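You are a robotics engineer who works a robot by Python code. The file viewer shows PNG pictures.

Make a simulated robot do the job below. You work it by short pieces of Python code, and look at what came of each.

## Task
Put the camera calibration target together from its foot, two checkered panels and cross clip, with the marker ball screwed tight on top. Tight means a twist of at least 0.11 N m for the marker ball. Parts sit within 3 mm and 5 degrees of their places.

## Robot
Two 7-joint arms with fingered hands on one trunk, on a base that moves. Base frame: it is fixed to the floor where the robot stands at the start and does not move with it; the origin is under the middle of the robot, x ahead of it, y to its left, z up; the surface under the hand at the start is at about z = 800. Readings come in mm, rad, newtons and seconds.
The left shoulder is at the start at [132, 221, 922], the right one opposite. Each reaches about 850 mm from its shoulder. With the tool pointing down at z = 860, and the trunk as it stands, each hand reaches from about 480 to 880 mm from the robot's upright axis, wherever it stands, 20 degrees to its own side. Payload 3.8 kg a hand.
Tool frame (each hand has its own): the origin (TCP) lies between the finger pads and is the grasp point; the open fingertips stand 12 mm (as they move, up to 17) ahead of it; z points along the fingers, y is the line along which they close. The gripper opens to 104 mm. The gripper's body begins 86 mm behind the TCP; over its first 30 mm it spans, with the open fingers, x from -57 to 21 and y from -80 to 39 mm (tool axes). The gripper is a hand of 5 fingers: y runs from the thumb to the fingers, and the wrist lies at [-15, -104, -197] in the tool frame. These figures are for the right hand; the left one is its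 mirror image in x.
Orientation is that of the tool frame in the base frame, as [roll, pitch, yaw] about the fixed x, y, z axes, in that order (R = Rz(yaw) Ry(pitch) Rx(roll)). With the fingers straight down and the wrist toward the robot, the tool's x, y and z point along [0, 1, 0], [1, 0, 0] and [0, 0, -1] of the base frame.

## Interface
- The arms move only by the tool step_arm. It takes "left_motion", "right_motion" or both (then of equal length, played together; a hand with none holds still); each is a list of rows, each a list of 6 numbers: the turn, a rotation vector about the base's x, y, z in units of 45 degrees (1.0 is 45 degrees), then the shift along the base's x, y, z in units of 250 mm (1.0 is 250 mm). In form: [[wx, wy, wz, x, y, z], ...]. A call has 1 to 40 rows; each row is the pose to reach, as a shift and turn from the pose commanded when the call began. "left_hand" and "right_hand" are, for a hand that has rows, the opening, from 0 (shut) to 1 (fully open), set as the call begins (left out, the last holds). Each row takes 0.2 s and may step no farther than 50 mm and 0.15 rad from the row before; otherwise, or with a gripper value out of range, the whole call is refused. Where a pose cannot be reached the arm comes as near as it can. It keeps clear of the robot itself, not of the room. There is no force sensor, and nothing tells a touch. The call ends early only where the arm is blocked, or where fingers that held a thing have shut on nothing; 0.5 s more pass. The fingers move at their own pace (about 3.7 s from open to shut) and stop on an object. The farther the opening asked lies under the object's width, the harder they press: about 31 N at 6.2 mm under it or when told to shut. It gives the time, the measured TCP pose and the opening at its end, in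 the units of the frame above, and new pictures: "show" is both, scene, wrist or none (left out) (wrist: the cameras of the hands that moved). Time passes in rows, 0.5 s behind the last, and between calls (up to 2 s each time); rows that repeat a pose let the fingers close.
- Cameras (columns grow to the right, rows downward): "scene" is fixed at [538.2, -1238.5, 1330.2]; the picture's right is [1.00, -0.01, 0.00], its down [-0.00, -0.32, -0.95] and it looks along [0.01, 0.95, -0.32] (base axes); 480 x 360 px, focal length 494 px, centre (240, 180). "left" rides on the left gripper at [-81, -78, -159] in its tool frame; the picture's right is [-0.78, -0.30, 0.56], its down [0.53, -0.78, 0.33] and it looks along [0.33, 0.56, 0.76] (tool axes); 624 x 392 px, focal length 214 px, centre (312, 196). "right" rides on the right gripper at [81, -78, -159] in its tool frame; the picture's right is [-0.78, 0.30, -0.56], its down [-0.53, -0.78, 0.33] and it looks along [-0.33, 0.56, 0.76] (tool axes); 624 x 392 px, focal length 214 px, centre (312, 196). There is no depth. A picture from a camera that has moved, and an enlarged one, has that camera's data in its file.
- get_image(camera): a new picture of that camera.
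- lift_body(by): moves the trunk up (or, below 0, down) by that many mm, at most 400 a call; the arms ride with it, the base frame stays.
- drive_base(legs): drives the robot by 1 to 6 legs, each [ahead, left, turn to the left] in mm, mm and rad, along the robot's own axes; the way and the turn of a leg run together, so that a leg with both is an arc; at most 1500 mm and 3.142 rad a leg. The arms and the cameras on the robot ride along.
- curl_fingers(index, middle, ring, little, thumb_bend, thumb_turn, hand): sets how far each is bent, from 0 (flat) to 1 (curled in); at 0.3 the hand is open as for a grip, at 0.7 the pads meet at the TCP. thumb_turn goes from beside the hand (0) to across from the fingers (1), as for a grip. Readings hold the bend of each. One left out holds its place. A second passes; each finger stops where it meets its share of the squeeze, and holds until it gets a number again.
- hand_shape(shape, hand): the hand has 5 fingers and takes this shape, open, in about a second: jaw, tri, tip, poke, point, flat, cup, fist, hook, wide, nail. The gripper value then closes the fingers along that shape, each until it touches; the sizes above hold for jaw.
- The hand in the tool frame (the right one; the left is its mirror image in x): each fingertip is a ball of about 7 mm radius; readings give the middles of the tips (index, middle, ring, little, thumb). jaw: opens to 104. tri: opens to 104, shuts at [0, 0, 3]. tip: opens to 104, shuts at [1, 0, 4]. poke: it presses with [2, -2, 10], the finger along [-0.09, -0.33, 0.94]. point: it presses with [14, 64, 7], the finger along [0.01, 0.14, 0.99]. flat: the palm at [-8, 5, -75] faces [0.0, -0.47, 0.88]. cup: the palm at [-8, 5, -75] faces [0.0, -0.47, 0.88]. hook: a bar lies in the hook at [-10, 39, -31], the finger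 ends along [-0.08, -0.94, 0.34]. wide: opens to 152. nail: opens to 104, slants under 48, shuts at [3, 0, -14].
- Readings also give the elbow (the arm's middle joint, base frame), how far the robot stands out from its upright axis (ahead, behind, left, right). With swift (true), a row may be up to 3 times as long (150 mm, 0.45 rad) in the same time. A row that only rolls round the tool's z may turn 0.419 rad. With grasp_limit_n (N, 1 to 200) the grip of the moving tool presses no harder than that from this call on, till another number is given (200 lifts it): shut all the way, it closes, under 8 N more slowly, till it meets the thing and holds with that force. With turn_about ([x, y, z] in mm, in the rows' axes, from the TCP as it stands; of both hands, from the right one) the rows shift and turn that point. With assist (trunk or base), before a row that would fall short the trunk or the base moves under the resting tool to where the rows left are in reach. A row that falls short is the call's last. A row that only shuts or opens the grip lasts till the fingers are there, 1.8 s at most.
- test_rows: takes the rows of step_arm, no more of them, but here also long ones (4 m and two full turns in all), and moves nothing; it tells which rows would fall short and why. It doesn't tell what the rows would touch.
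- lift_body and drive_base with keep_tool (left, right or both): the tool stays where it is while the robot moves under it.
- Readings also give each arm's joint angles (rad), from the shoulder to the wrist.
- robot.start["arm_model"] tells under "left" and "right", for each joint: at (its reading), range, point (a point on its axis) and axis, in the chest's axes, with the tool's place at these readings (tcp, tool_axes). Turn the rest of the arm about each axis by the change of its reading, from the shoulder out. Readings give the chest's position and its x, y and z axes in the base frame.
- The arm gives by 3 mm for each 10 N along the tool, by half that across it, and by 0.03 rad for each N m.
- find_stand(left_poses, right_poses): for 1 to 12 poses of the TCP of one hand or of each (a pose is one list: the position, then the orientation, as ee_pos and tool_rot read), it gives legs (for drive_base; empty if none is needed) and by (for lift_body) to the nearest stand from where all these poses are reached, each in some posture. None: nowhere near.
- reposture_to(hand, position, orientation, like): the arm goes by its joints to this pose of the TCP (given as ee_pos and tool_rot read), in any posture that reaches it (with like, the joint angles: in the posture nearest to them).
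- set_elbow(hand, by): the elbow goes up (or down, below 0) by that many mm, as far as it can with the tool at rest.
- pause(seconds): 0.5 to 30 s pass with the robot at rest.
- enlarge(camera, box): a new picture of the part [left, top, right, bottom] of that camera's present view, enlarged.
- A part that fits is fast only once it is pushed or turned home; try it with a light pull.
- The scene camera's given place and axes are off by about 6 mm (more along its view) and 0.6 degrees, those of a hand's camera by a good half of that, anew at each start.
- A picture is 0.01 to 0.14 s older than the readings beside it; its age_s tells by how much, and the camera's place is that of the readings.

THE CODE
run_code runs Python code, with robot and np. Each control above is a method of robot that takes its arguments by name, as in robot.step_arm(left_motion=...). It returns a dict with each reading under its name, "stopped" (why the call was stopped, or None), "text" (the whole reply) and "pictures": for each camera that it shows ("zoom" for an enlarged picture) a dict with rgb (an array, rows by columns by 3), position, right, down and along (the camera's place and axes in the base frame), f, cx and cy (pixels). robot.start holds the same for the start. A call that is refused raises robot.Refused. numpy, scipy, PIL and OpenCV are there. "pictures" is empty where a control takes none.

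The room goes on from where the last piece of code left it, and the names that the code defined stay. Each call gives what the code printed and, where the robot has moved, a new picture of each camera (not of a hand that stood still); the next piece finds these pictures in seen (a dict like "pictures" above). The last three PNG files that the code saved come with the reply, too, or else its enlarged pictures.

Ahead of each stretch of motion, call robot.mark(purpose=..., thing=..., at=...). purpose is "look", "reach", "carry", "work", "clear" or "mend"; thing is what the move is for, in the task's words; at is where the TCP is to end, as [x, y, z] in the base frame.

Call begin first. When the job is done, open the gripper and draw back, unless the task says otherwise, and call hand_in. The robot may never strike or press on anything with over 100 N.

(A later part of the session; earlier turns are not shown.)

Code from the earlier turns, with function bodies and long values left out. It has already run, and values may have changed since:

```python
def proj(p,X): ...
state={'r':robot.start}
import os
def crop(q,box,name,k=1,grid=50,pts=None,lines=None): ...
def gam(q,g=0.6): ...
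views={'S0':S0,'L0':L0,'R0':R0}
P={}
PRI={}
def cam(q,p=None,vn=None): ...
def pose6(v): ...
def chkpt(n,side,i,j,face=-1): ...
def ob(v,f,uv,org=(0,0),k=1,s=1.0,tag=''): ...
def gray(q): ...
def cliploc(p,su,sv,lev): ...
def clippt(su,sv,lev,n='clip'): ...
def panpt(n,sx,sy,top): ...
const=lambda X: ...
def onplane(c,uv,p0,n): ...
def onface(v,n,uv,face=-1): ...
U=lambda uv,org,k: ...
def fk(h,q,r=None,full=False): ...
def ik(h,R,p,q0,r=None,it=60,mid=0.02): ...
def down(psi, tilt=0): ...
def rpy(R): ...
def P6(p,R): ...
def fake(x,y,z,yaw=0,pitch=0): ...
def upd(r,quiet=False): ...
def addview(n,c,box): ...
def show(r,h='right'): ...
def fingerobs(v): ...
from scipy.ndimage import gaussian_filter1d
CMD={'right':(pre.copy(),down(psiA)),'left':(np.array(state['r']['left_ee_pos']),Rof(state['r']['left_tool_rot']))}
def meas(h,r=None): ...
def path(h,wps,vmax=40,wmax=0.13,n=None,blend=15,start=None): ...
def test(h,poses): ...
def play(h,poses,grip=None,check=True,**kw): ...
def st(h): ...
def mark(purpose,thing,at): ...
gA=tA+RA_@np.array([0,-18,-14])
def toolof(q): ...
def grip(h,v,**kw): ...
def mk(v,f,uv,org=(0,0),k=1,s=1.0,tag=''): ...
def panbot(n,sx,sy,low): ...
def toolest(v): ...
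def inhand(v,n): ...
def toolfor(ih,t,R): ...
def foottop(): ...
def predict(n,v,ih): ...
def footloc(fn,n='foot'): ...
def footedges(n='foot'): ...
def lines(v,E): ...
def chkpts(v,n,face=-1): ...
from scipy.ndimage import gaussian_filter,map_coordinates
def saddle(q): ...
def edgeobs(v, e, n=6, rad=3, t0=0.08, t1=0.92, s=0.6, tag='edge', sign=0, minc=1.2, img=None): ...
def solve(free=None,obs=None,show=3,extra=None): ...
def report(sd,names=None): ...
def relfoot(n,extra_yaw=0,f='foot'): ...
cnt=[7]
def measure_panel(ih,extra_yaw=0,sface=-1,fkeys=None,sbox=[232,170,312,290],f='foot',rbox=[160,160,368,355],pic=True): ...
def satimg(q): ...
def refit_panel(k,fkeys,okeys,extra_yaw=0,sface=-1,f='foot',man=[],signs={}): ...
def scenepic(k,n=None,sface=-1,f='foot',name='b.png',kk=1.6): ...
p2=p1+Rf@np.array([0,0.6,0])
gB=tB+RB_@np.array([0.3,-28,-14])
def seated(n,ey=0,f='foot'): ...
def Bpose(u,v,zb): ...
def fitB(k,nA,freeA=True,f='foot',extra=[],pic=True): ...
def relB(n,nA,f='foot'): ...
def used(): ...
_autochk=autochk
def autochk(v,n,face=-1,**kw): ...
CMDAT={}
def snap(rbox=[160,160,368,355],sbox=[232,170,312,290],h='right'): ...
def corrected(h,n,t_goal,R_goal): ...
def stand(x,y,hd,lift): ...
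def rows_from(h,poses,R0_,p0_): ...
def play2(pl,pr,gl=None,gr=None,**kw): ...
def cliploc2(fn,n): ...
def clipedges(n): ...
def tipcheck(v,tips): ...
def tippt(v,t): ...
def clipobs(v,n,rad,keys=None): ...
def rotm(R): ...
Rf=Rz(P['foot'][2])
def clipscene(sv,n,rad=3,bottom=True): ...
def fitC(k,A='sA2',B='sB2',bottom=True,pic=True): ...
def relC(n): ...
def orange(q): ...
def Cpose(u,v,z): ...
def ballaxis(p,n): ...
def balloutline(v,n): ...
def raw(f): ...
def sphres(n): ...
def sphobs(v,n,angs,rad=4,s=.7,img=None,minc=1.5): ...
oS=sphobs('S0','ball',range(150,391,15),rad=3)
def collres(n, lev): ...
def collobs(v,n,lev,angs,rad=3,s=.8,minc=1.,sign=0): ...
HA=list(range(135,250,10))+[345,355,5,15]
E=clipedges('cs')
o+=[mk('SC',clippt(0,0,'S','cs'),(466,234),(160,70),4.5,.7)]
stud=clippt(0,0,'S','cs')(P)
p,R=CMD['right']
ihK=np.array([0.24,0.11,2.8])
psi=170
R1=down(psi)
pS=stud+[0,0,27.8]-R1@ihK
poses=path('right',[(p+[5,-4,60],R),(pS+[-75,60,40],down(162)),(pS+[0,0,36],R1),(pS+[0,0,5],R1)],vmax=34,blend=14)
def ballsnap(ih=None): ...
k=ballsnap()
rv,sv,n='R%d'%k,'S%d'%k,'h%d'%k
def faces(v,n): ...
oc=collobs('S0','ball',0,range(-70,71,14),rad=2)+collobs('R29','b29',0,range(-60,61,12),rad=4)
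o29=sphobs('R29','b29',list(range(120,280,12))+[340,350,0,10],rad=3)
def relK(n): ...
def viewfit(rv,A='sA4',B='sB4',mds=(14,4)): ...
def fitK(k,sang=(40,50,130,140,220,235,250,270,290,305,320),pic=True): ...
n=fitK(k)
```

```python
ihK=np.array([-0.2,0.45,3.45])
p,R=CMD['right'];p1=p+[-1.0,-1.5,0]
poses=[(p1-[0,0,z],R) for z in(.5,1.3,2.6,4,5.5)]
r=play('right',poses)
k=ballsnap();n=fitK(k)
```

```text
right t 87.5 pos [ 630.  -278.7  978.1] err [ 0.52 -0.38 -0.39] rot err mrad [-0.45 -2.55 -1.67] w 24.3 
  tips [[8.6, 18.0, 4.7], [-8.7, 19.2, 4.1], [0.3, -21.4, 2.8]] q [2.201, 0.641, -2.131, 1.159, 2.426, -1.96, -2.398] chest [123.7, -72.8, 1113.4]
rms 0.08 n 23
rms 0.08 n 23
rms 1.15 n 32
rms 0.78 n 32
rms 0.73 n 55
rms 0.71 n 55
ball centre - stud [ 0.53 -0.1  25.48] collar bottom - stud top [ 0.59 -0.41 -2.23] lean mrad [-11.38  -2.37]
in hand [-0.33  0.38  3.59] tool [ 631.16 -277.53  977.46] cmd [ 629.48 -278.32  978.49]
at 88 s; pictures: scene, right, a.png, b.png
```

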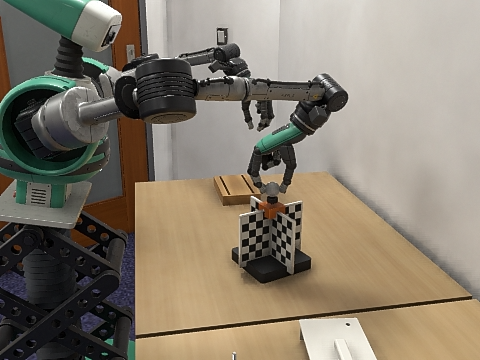

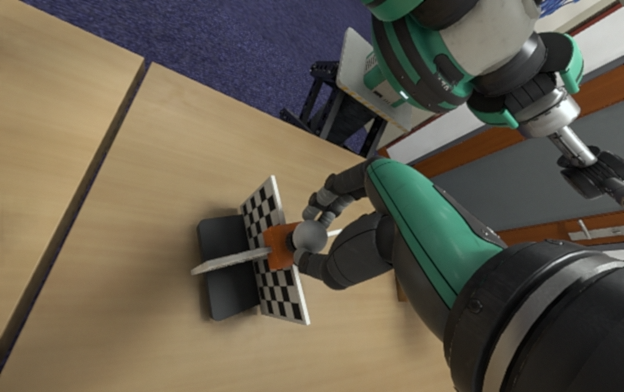

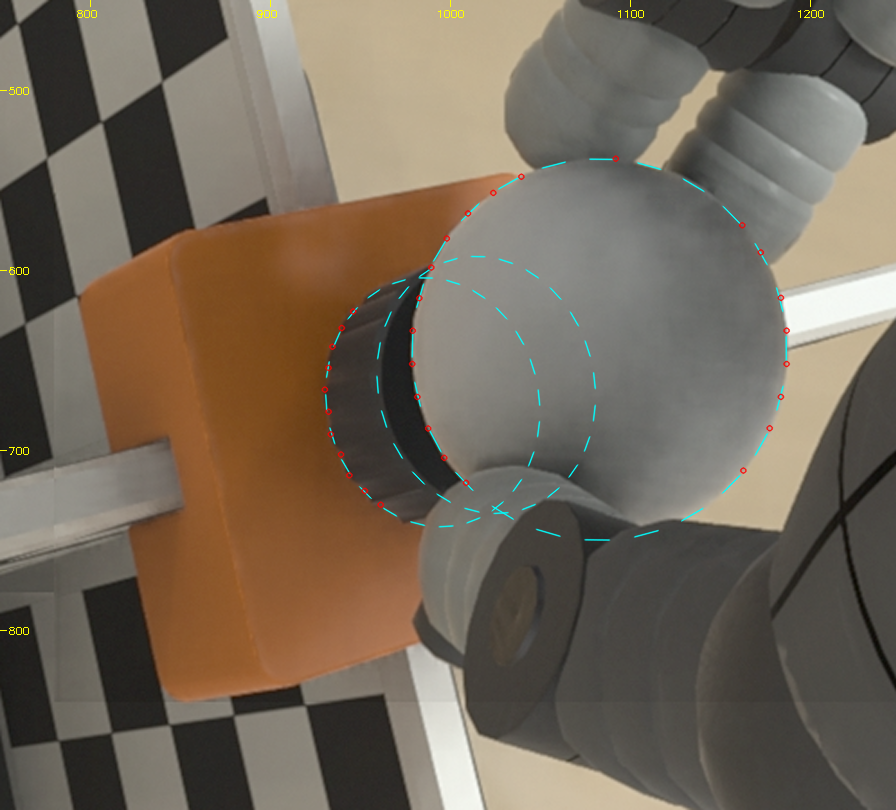

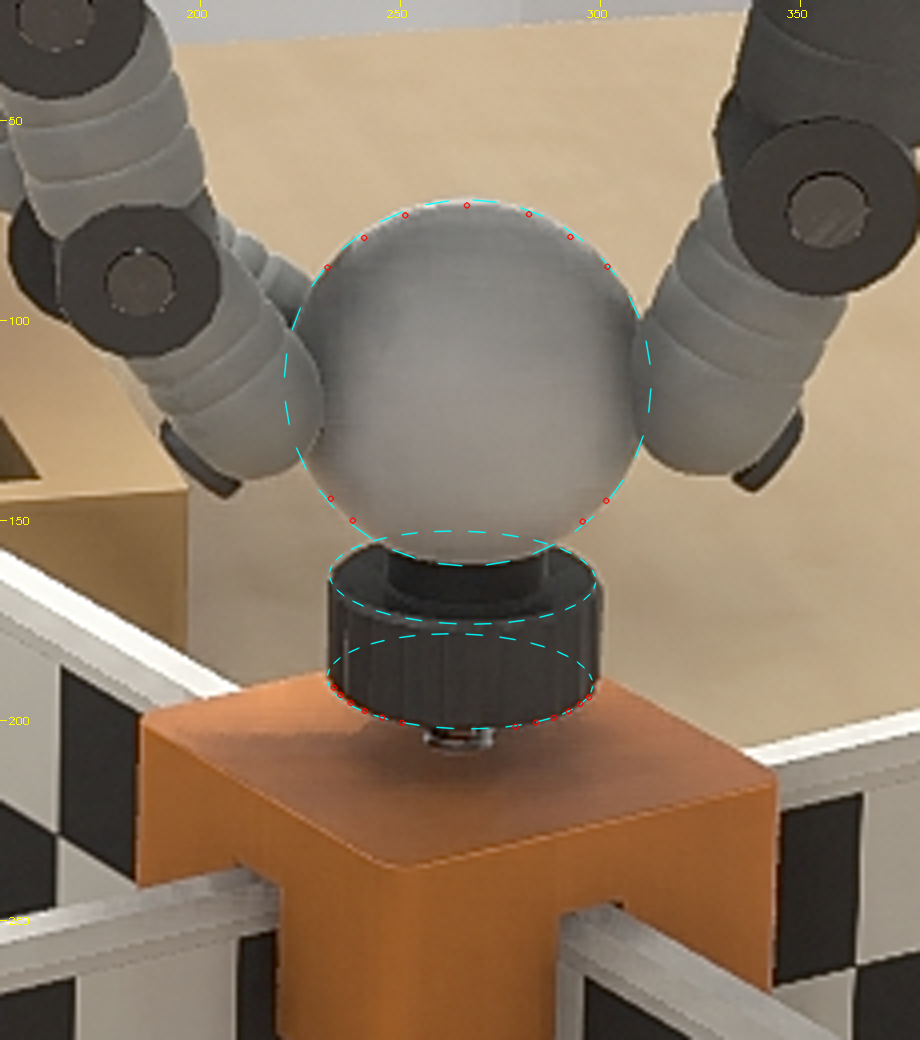

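```python
p,R=CMD['right']
mark('work','marker ball',p-[0,0,6])
r=play('right',[(p+[-.15,0,-1],R),(p+[-.3,0,-2.2],R)])
k=ballsnap();n=fitK(k);os.remove('a.png')
```

```text
right t 88.2 pos [ 630.3 -276.9  977.2] err [1.12 1.42 0.91] rot err mrad [-0.45 -2.55 -2.67] w 24.3 
  tips [[8.6, 18.0, 4.7], [-8.7, 19.2, 4.1], [0.3, -21.4, 2.8]] q [2.199, 0.644, -2.129, 1.161, 2.424, -1.957, -2.398] chest [123.6, -72.9, 1113.4]
rms 0.09 n 24
rms 0.09 n 24
rms 0.91 n 32
rms 0.83 n 31
rms 0.75 n 54
rms 0.76 n 54
ball centre - stud [-0.29 -0.09 23.82] collar bottom - stud top [-0.18 -0.14 -3.89] lean mrad [-1.64 -3.72]
in hand [-0.33  0.34  3.59] tool [ 630.31 -277.51  975.8 ] cmd [ 629.18 -278.32  976.29]
at 88 s; pictures: scene, b.png
```

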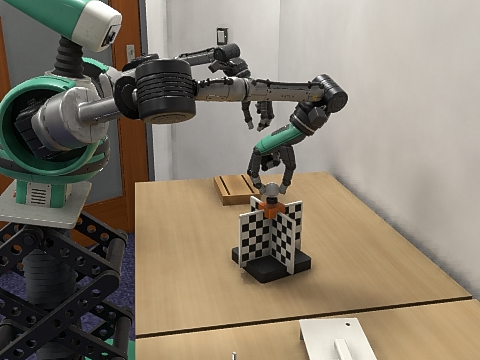

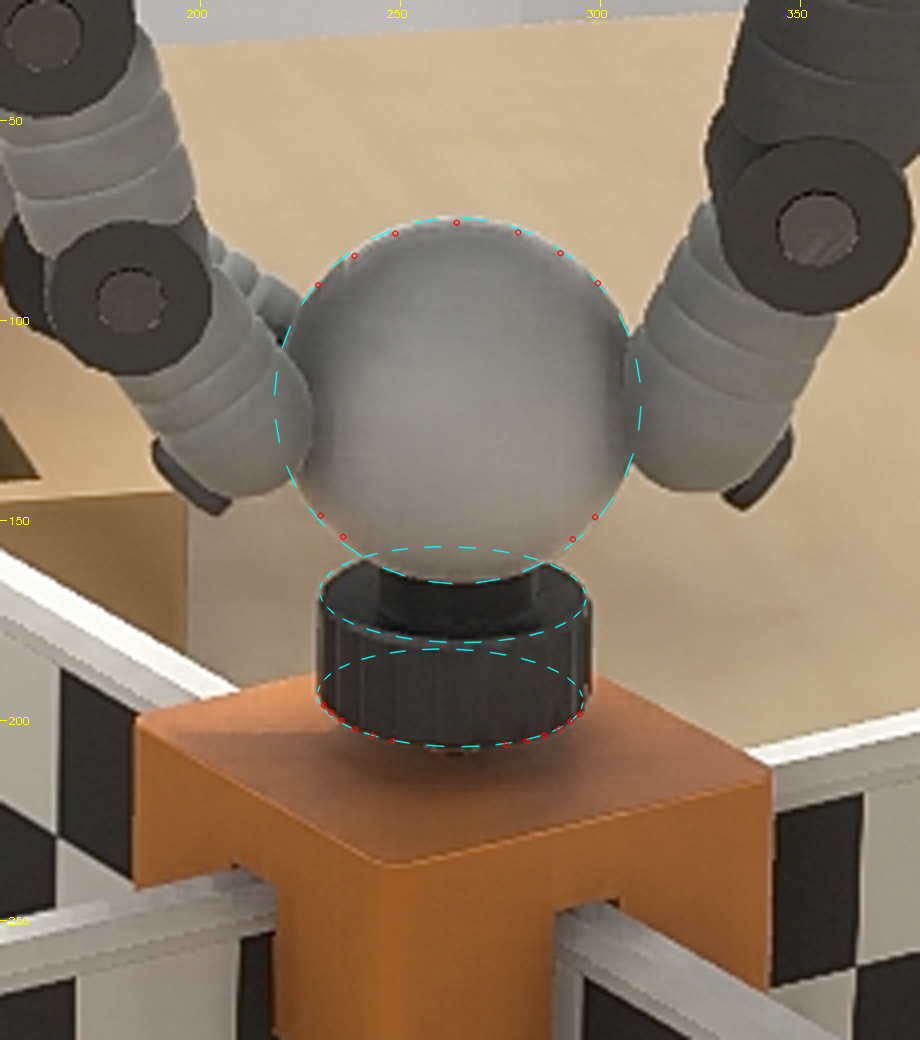

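```python
for kk in(20,21,22,31,32,33):
    pt,Rt=toolest('R%d'%kk);pc_,Rc_=CMDAT['h%d'%kk];print(kk,pt-pc_,Rt.T@(pt-pc_),rotm(Rt@Rc_.T))
print(7,toolest('R7')[0]-[641.25,-294.76,934.0],8,toolest('R8')[0]-[640.98,-293.74,930.45],12,toolest('R12')[0]-p2)
print(4,toolest('R4')[0]-gA,13,toolest('R13')[0]-gB)
```

```text
20 [-1.04  0.1  -1.23] [-0.88 -0.66  1.18] [0.34 2.61 1.16]
21 [-0.57  0.25 -1.24] [-0.42 -0.58  1.18] [-6.94 -0.81 -0.58]
22 [-0.95  0.12  1.64] [-0.75 -0.4  -1.7 ] [-6.99 -3.77 -1.3 ]
31 [ 1.28  1.15 -1.65] [-1.35 -1.06  1.65] [ 3.8  -0.12 -1.5 ]
32 [ 1.69  0.79 -1.03] [-1.07 -1.52  1.03] [ 0.21 -1.71 -1.53]
33 [ 1.13  0.81 -0.49] [-1.   -0.97  0.49] [-0.55 -2.2  -2.01]
7 [ 0.4  -1.11 -0.57] 8 [ 0.23 -1.26 -1.67] 12 [-0.29 -1.03 -2.25]
4 [-0.87 -0.68 -1.39] 13 [-1.47 -0.8  -0.88]
at 88 s; pictures: none, as the robot has not moved
```

```python
OFF=np.array([-1.3,-0.4,4.8]);axis=stud[:2].copy()
def spose(psi,zball): R=down(psi);return np.r_[axis,zball]-R@OFF,R
def stroke(a,b,z0,z1,rate=0.145,ease=2.2):
    tot=np.radians(abs(b-a));n=2
    while True:
        w=np.minimum(1,np.minimum(np.arange(n)+.8,np.arange(n)[::-1]+.8)/ease)
        if tot/w.sum()*w.max()<=rate: break
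        n+=1
    u=np.cumsum(w)/w.sum()
    return [spose(a+(b-a)*x,z0+(z1-z0)*x) for x in u]
zb=P[n][2]
poses=stroke(170,20,zb-2.4,zb-2.9);print(len(poses),poses[0][0]-CMD['right'][0])
mark('work','marker ball',poses[-1][0])
r=play('right',poses)
k=ballsnap();n=fitK(k)
scenepic(k,name='c.png',kk=1.3)
```

```text
20 [ 0.47  0.11 -1.69]
right t 92.5 pos [ 630.9 -274.5  974.6] err [0.64 1.18 0.49] rot err mrad [ 3.11 -2.69 -0.87] w 25.0 
  tips [[9.4, 17.3, 2.8], [-8.4, 17.7, 3.9], [0.3, -21.4, 2.8]] q [2.471, 1.321, -2.135, 2.112, 1.431, -1.038, 0.6] chest [123.1, -72.7, 1113.9]
rms 6.53 n 28
rms 0.55 n 28
rms 0.57 n 31
rms 0.64 n 32
rms 0.77 n 51
rms 0.67 n 52
ball centre - stud [ 0.06  0.3  23.34] collar bottom - stud top [ 0.15  0.33 -4.37] lean mrad [ 1.19 -3.07]
in hand [-0.74  0.2   3.26] tool [ 629.93 -276.12  974.99] cmd [ 630.26 -275.68  974.11]
at 92 s; pictures: scene, right, a.png, b.png, c.png
```

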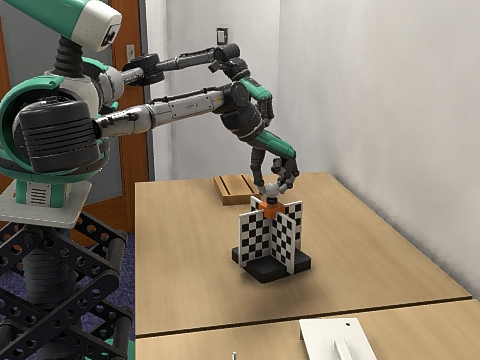

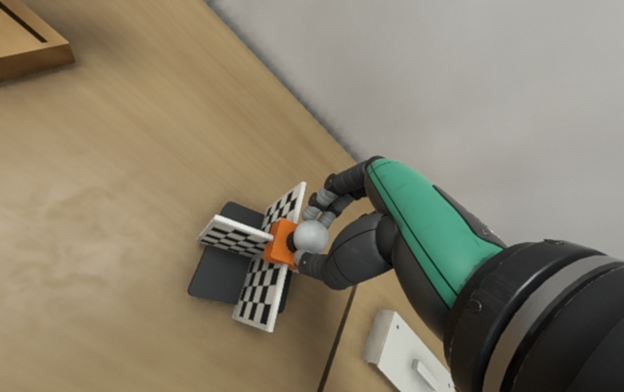

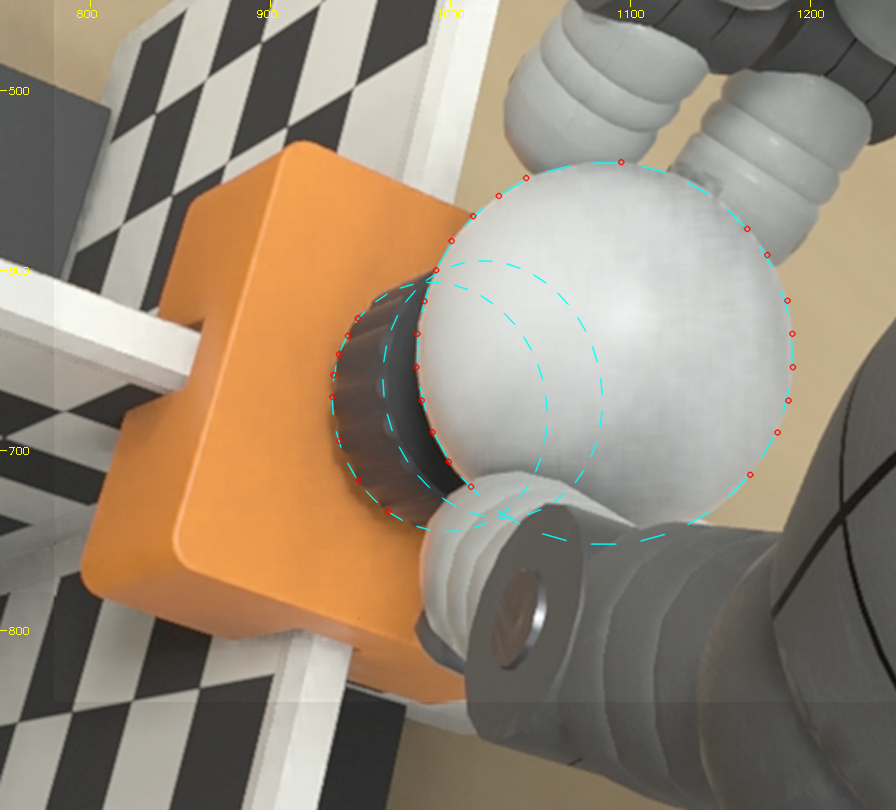

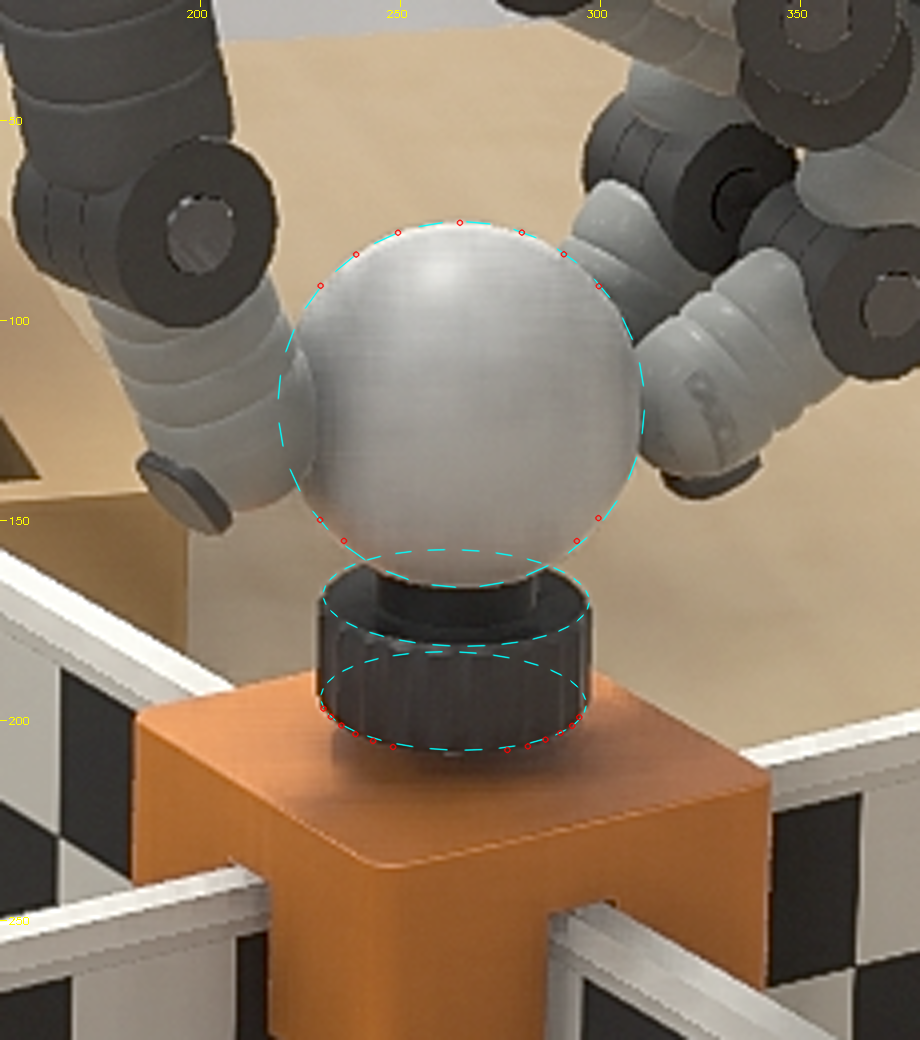

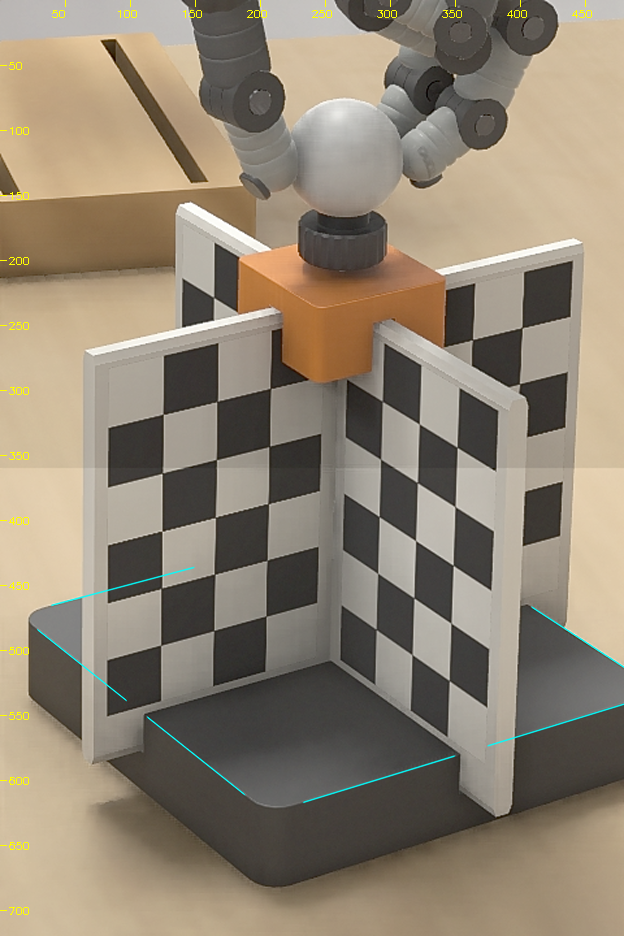

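```python
zb=P[n][2]
for end in(-135,-130,-120,-110):
    poses=stroke(20,end,zb-1.8,zb-2.0);t=test('right',poses);print(end,len(poses),t)
    if 'every' in t: break
r=play('right',poses)
def footfit(sv,n='foot2'):
    P.setdefault(n,P['foot'].copy());E=footedges(n);o=[]
    for rad in(5,2):
        o=[]
        for k_,t0,t1 in((('ou',-1,-1),.1,.9),(('ov',-1,-1),.1,.9),(('ov',1,-1),.25,.7),(('ou',1,-1),.2,.7),(('ou',-1,1),.55,.95)): o+=edgeobs(sv,E[k_],n=5,rad=rad,t0=t0,t1=t1,s=.5)
        solve([n],o,show=0)
    print('foot moved',(P[n]-P['foot'])*[1,1,1000])
k=ballsnap();footfit('S%d'%k);n=fitK(k)
```

```text
-135 21 every row is in reach
right t 97.1 pos [ 629.9 -277.6  974.4] err [-1.06  0.64 -0.13] rot err mrad [ 2.54  0.29 -1.6 ] w 26.0 
  tips [[9.4, 17.3, 2.8], [-8.4, 17.7, 3.9], [0.3, -21.4, 2.8]] q [2.409, 0.449, -2.412, 1.363, 2.199, -1.906, 3.014] chest [123.4, -72.6, 1113.3]
rms 0.58 n 25
rms 0.58 n 25
foot moved [ 0.07 -0.07  0.89]
rms 0.9 n 29
rms 0.9 n 29
rms 1.74 n 29
rms 1.25 n 28
rms 1.24 n 50
rms 1.07 n 51
  big S35 sph40 [-1.85  0.  ]
  big S35 sph50 [-1.56  0.  ]
ball centre - stud [ 0.22  0.01 23.15] collar bottom - stud top [ 0.03 -0.15 -4.56] lean mrad [-5.69  6.61]
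in hand [-0.59  0.55  3.45] tool [ 631.37 -277.05  974.99] cmd [ 630.96 -278.24  974.53]
at 97 s; pictures: scene, right, a.png, b.png
```

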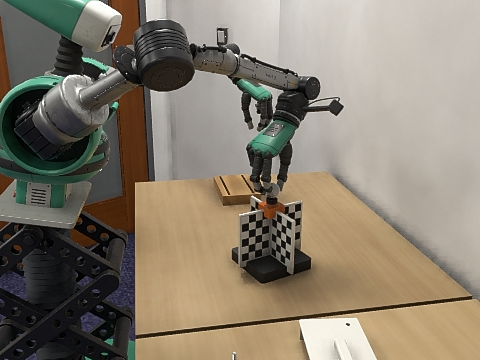

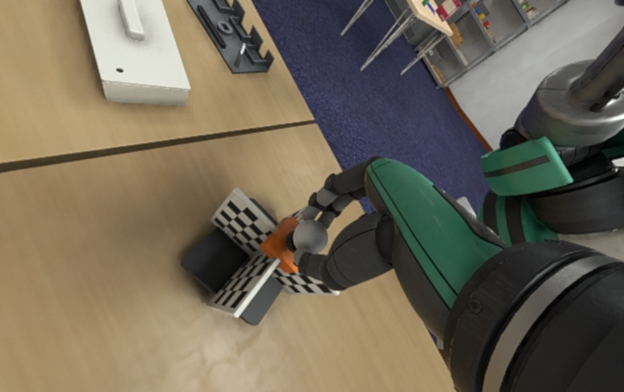

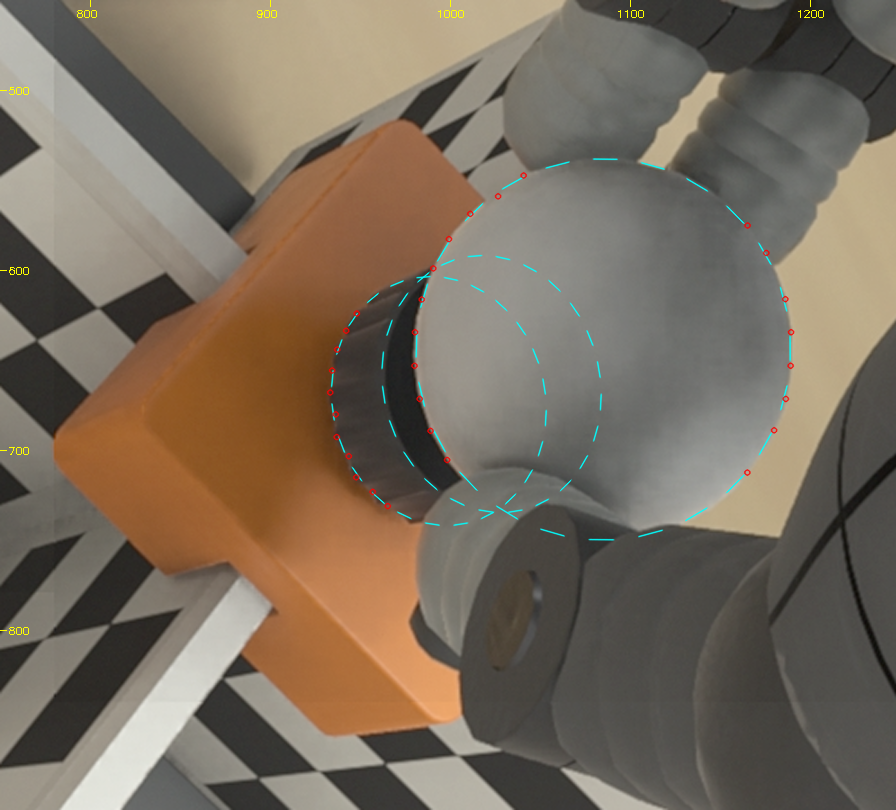

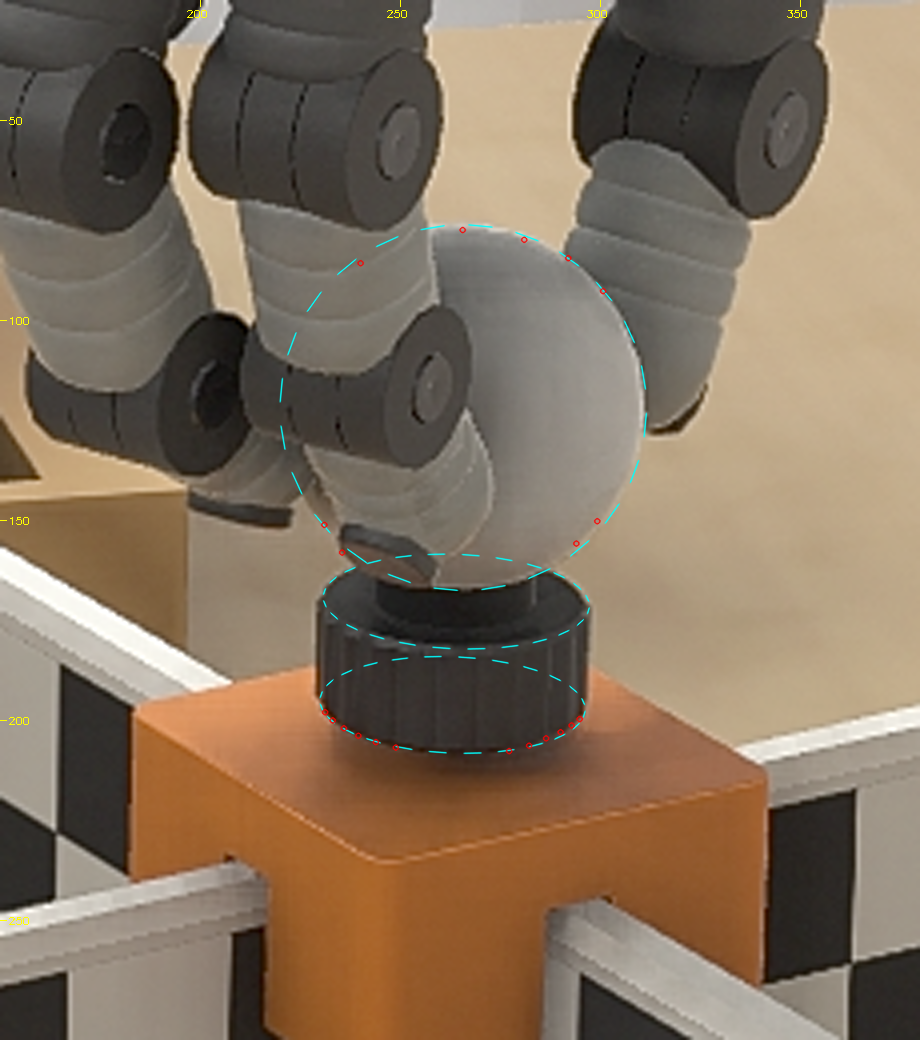

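```python
def gap(sv):
    # ball height over the clip's top, from the scene camera alone
    P['cg']=P['cs'].copy();E=clipedges('cg')
    ex=[lambda p:p['cg'][3:5]/.004,lambda p:(p['cg'][:3]-P['cs'][:3])/[.7,.5,.4]]
    for rad in(4,2):
        o=edgeobs(sv,E['tu',1],n=6,rad=rad,s=.5)+edgeobs(sv,E['tv',-1],n=6,rad=rad,s=.5)+edgeobs(sv,E['tu',-1],n=3,t1=.3,rad=rad,s=.5,img=orange(views[sv]))+edgeobs(sv,E['tv',1],n=3,t0=.55,rad=rad,s=.5,img=orange(views[sv]))
        solve(['cg'],o,extra=ex,show=0)
    top=clippt(0,0,'t','cg')(P)
    P['bg']=np.r_[top+[0,0,P['balld'][1]+state.get('gap',4)],0,0]
    ex=[lambda p:p['bg'][3:]/.001,lambda p:(p['bg'][1]-top[1])/.02]
    for rad in(4,2):
        oc=collobs(sv,'bg',0,range(-70,71,10),rad=rad,s=.5);solve(['bg'],oc,extra=ex,show=0)
    g=P['bg'][2]-P['balld'][1]-top[2];state['gap']=g
    return g,P['cg']-P['cs']
import io,contextlib
def quiet(f,*a,**k):
    with contextlib.redirect_stdout(io.StringIO()): return f(*a,**k)
for kk in(33,34,35): print(kk,quiet(gap,'S%d'%kk))
PS=[-135];zb=P[n][2]-0.2
def back(to=188,zball=None):
    poses=stroke(PS[0],to,zball,zball,rate=0.38,ease=3)
    poses=[CMD['right'],spose(PS[0],zball-1)]+poses
    mark('reach','marker ball',poses[-1][0])
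    try: r=play('right',poses,grip=0.46)
    except robot.Refused as e:
        print('refused',e);raise
    PS[0]=to
back(188,zb)
def ssnap():
    cnt[0]+=1;k=cnt[0];addview('S%d'%k,'scene',[228,170,308,290]);sv='S%d'%k
    g,d=quiet(gap,sv);print('gap',round(g,2),'clip shift',d[:3],d[3:]*1000)
    quiet(footfit,sv);print('foot moved',(P['foot2']-P['foot'])*[1,1,1000])
    crop(gam(views[sv],.7),[120,20,400,300],'b.png',3.2,50);return k
k=ssnap()
```

```text
33 (np.float64(4.6214288726602035), array([ 0.22, -0.11, -0.08,  0.01, -0.01, -0.02]))
34 (np.float64(4.244543196885161), array([ 0.13, -0.11, -0.11,  0.  ,  0.  , -0.03]))
35 (np.float64(3.769810388137671), array([-0.15,  0.12,  0.2 , -0.01, -0.  , -0.03]))
right t 102.6 pos [ 629.9 -278.   976.6] err [-0.21  0.38  0.45] rot err mrad [ 0.36 -2.57  0.17] w 48.1 
  tips [[9.3, 31.0, 4.5], [-8.8, 31.4, 3.0], [-0.2, -31.4, 3.2]] q [2.238, 0.565, -2.206, 1.175, 2.351, -2.004, -2.691] chest [123.7, -72.2, 1113.1]
gap 3.77 clip shift [0.11 0.12 0.24] [  1.59  -3.45 -43.91]
foot moved [ 0.08 -0.08  1.44]
at 103 s; pictures: scene, right, b.png
```

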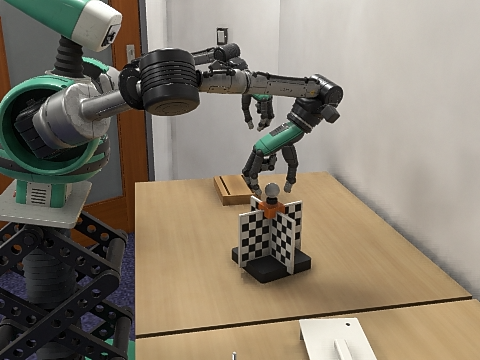

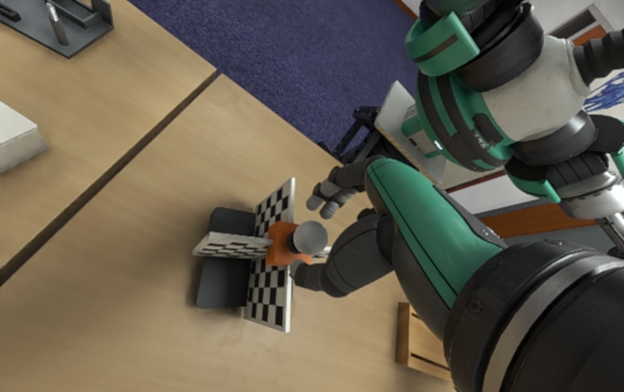

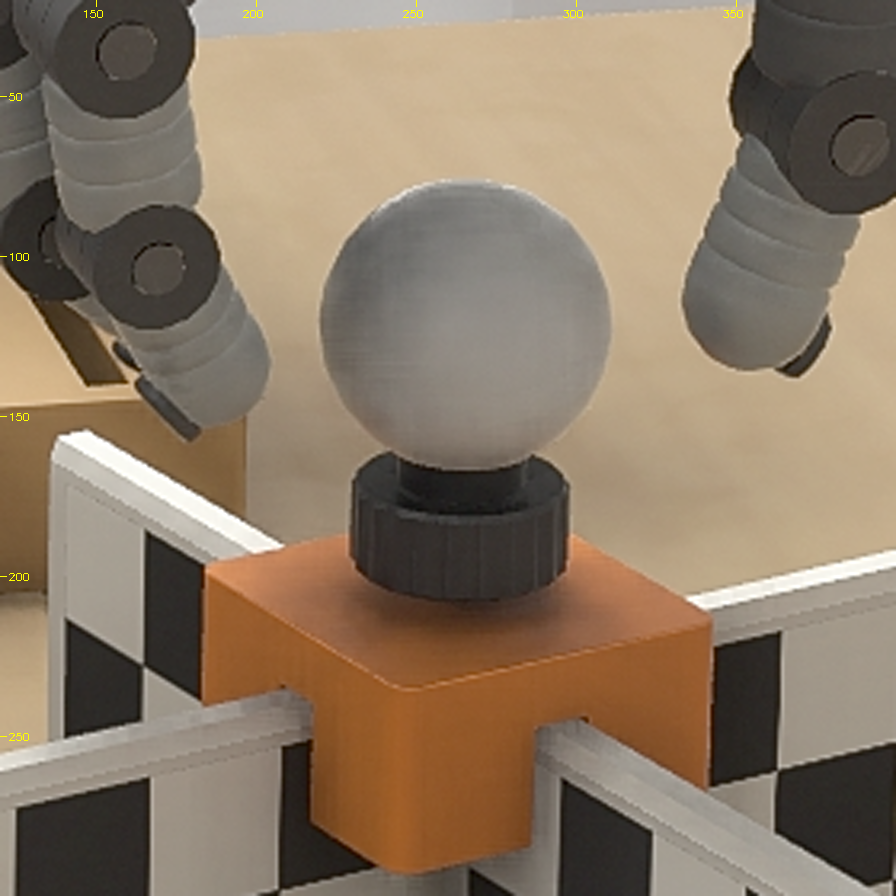

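```python
ZT=clippt(0,0,'t','cs')(P)[2]
def zball(): return ZT+P['balld'][1]+state['gap']
def turn(to=-128,press=2.8,rate=0.2,F=12):
    a=PS[0];z=zball();adv=(a-to)/360
    poses=[CMD['right']]*4+[spose(a,z-press/2)]+stroke(a,to,z-press,z-press-min(adv,state['gap']),rate=rate)
    mark('work','marker ball',poses[-1][0])
    r=play('right',poses,grip=0,grasp_limit_n=F);PS[0]=to;state['gap']=max(state['gap']-adv,0)
turn();k=ssnap()
```

```text
right t 111.4 pos [ 630.6 -278.6  974.1] err [-0.5  -0.45  1.59] rot err mrad [-4.68 -0.15 -0.78] w 25.1 
  tips [[8.7, 16.7, 4.2], [-8.5, 19.0, 2.6], [-0.1, -20.3, 3.0]] q [2.337, 0.525, -2.253, 1.41, 2.026, -1.972, 2.979] chest [124.1, -71.8, 1112.2]
gap 2.79 clip shift [-0.85 -0.02 -0.06] [  1.31  -8.25 -28.66]
foot moved [ 0.06 -0.06  0.8 ]
at 111 s; pictures: scene, right, b.png
```

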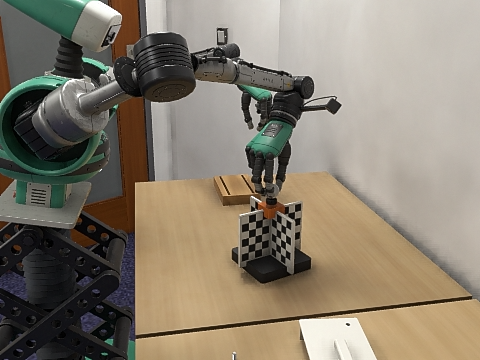

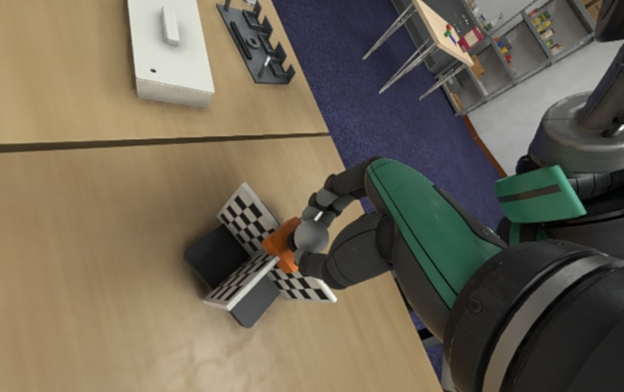

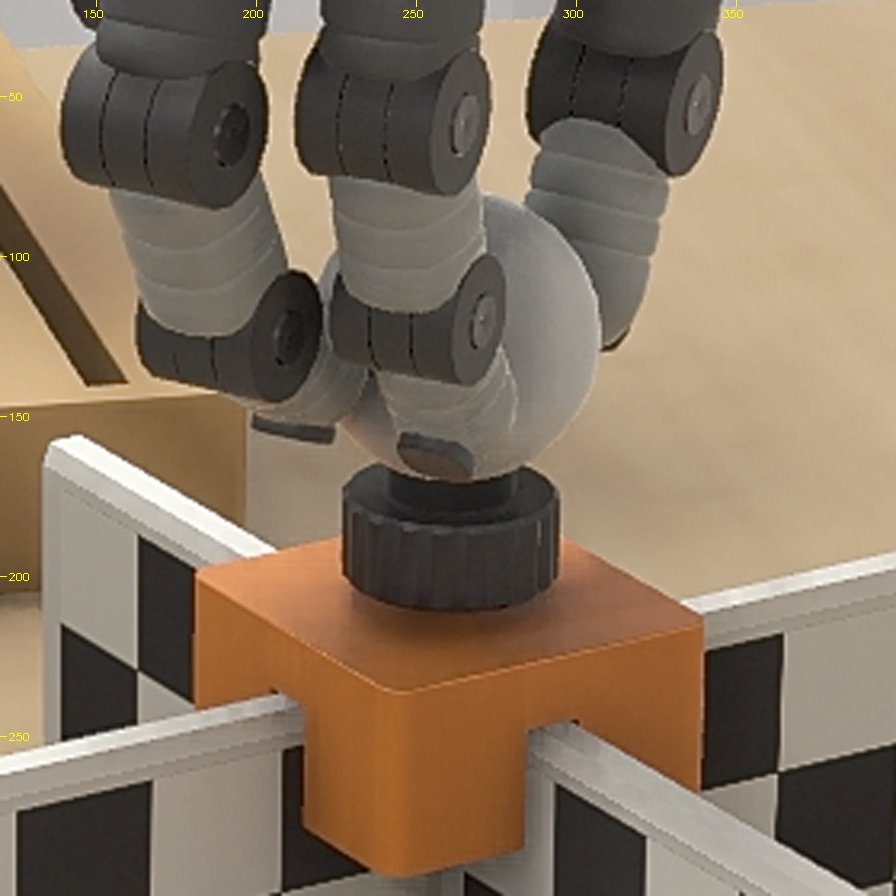

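```python
axis=(foottop()+Rf@[-0.2,0.1,0])[:2]
back(188,zball());turn();k=ssnap()
```

```text
right t 117.0 pos [ 630.6 -278.1  974.7] err [-0.39  0.   -0.5 ] rot err mrad [-3.33  2.15 -1.83] w 48.7 
  tips [[9.1, 31.1, 4.4], [-8.8, 30.7, 2.9], [-0.2, -32.2, 2.6]] q [2.232, 0.562, -2.199, 1.168, 2.347, -2.012, -2.69] chest [124.4, -71.7, 1112.1]
right t 125.5 pos [ 632.3 -278.1  974.7] err [ 0.31 -0.23  3.18] rot err mrad [-5.12 -2.35  1.22] w 24.1 
  tips [[9.1, 19.2, 4.0], [-8.8, 18.8, 4.5], [-0.1, -21.2, 3.6]] q [2.337, 0.522, -2.255, 1.408, 2.028, -1.969, 2.978] chest [123.8, -71.3, 1111.9]
gap 1.85 clip shift [ 0.47 -0.13 -0.14] [ -0.78  -2.67 -39.6 ]
foot moved [ 0.06 -0.07  0.54]
at 126 s; pictures: scene, b.png
```

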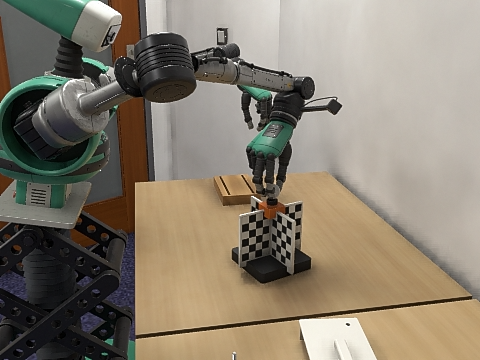

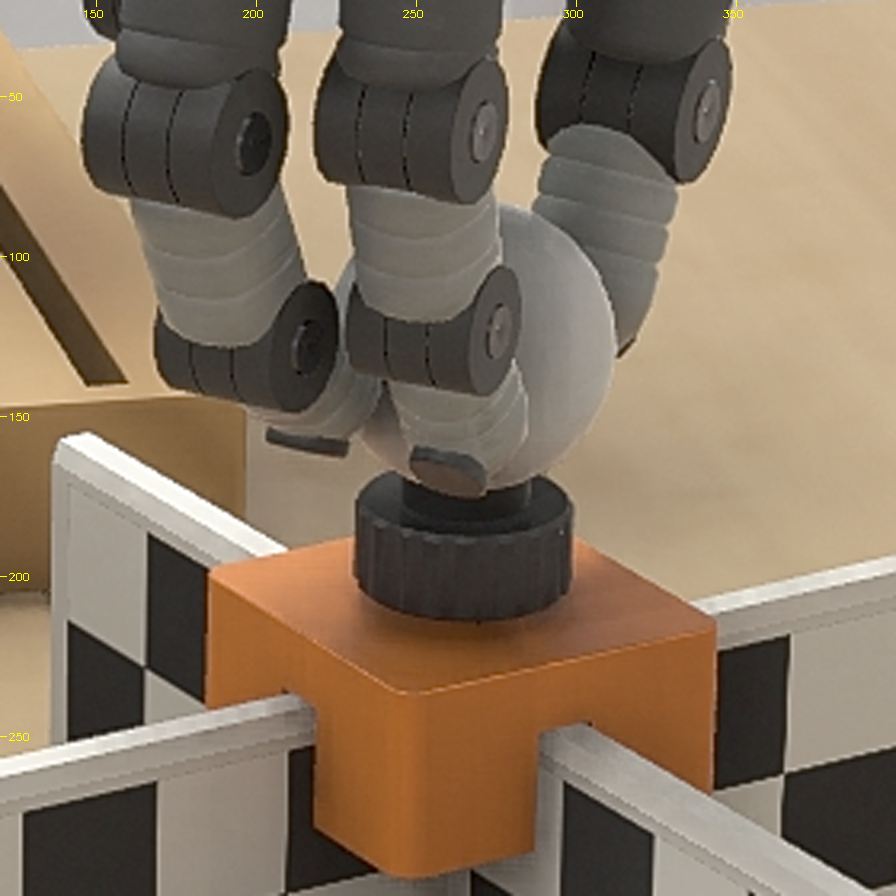

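```python
back(188,zball());turn();k=ssnap()
addview('K%d'%k,'right',[250,205,354,270]);crop(gam(views['K%d'%k],.6),[100,20,500,390],'a.png',2.2,50)
```

```text
right t 130.9 pos [ 630.9 -277.1  974.4] err [-0.09  1.    0.14] rot err mrad [-0.91 -0.72 -2.83] w 46.8 
  tips [[9.2, 30.8, 4.1], [-8.7, 30.5, 3.5], [0.0, -30.9, 3.0]] q [2.218, 0.572, -2.175, 1.169, 2.332, -2.014, -2.681] chest [124.3, -72.1, 1112.4]
right t 139.4 pos [ 631.7 -277.8  972.6] err [-0.29  0.07  2.02] rot err mrad [-4.5  -1.57  5.22] w 21.2 
  tips [[9.1, 16.0, 5.4], [-8.3, 18.0, 3.9], [0.2, -21.8, 2.5]] q [2.337, 0.524, -2.255, 1.414, 2.026, -1.967, 2.978] chest [123.9, -71.7, 1112.1]
gap 1.04 clip shift [0.74 0.11 0.23] [ -2.22  -3.97 -39.46]
foot moved [ 0.06 -0.05  0.54]
at 139 s; pictures: scene, b.png, a.png
```

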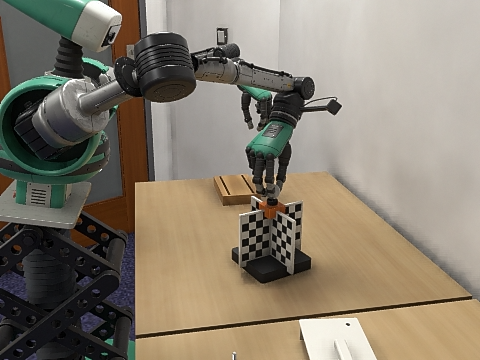

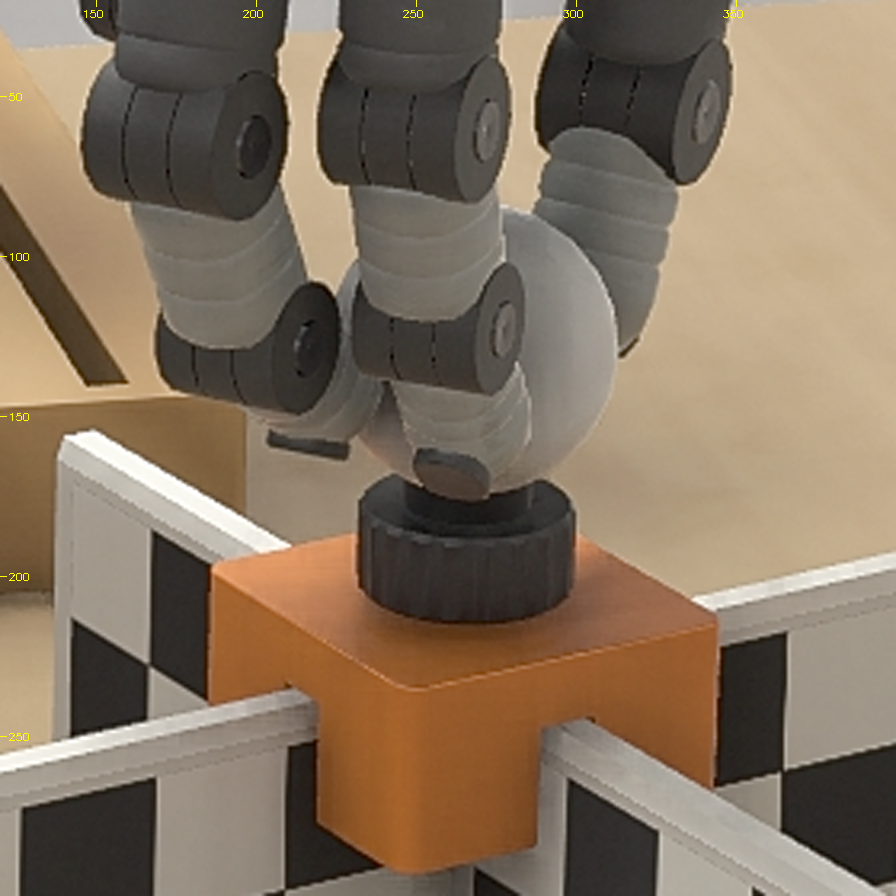

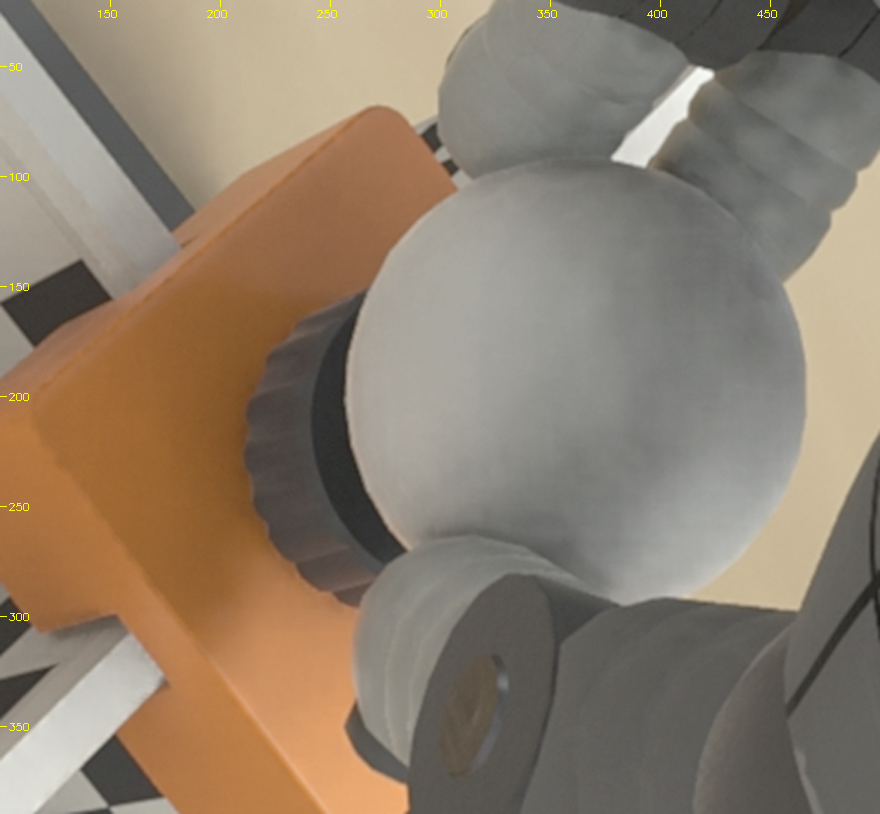

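```python
back(188,zball());turn(to=-20)
def knurl(k):
    v='K%d'%k;addview(v,'right',[250,205,354,270]);pt,Rt=toolest(v);P['bk']=np.r_[pt+Rt@ihK,0,0]
    for rad in(14,3):
        o=sphobs(v,'bk',HA+[275,320,330,25,40],rad=rad);quiet(solve,['bk'],o,extra=[lambda p:p['bk'][3:]/.001,lambda p:((Rt.T@(p['bk'][:3]-pt))[2]-3)/1.5],show=0)
    c=cam(v);X=P['bk'][:3];angs=np.arange(-110,5,.5);a=np.radians(angs);g=gray(views[v]).astype(float);pr=0
    for h in np.arange(20.5,26.1,.5):
        uv=proj(c,X+(11.7*np.stack([np.cos(a),np.sin(a),0*a],1)+[0,0,h])@Rt.T);pr=pr+map_coordinates(g,[uv[:,1]-.5,uv[:,0]-.5],order=1)
    pr=np.log(pr);pr=pr-gaussian_filter1d(pr,16);w=np.hanning(len(a))
    sp={N:np.sum(pr*w*np.exp(-1j*N*a)) for N in range(14,40)};Nb=max(sp,key=lambda N:abs(sp[N]))
    crop(gam(views[v],.6),[100,20,500,390],'a.png',2.2,50)
    print('ball in hand',Rt.T@(X-pt),'ridges',Nb,'phase deg',round(np.degrees(np.angle(sp[24]))/24,1));state.setdefault('kn',{})[k]=pr
k=ssnap();knurl(k)
```

```text
right t 144.7 pos [ 631.6 -277.8  972.7] err [ 0.61  0.3  -0.76] rot err mrad [ 1.21 -1.44  1.17] w 47.6 
  tips [[7.8, 30.9, 4.1], [-8.0, 30.9, 4.8], [1.0, -32.6, 3.6]] q [2.224, 0.571, -2.185, 1.175, 2.335, -2.009, -2.688] chest [124.6, -71.8, 1112.0]
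right t 151.2 pos [ 631.6 -274.2  972.5] err [-0.43  1.47  2.42] rot err mrad [-1.89 -5.27 10.27] w 22.9 
  tips [[8.7, 15.4, 4.3], [-7.7, 18.3, 5.0], [-4.4, -21.2, 3.2]] q [2.449, 1.115, -2.126, 2.15, 1.201, -1.391, 1.482] chest [123.8, -71.5, 1112.3]
gap 0.56 clip shift [ 0.67 -0.13 -0.06] [  0.48   1.83 -31.52]
foot moved [0.11 0.05 3.  ]
ball in hand [-1.71  0.24  2.06] ridges 21 phase deg -4.7
at 151 s; pictures: scene, right, b.png, a.png
```

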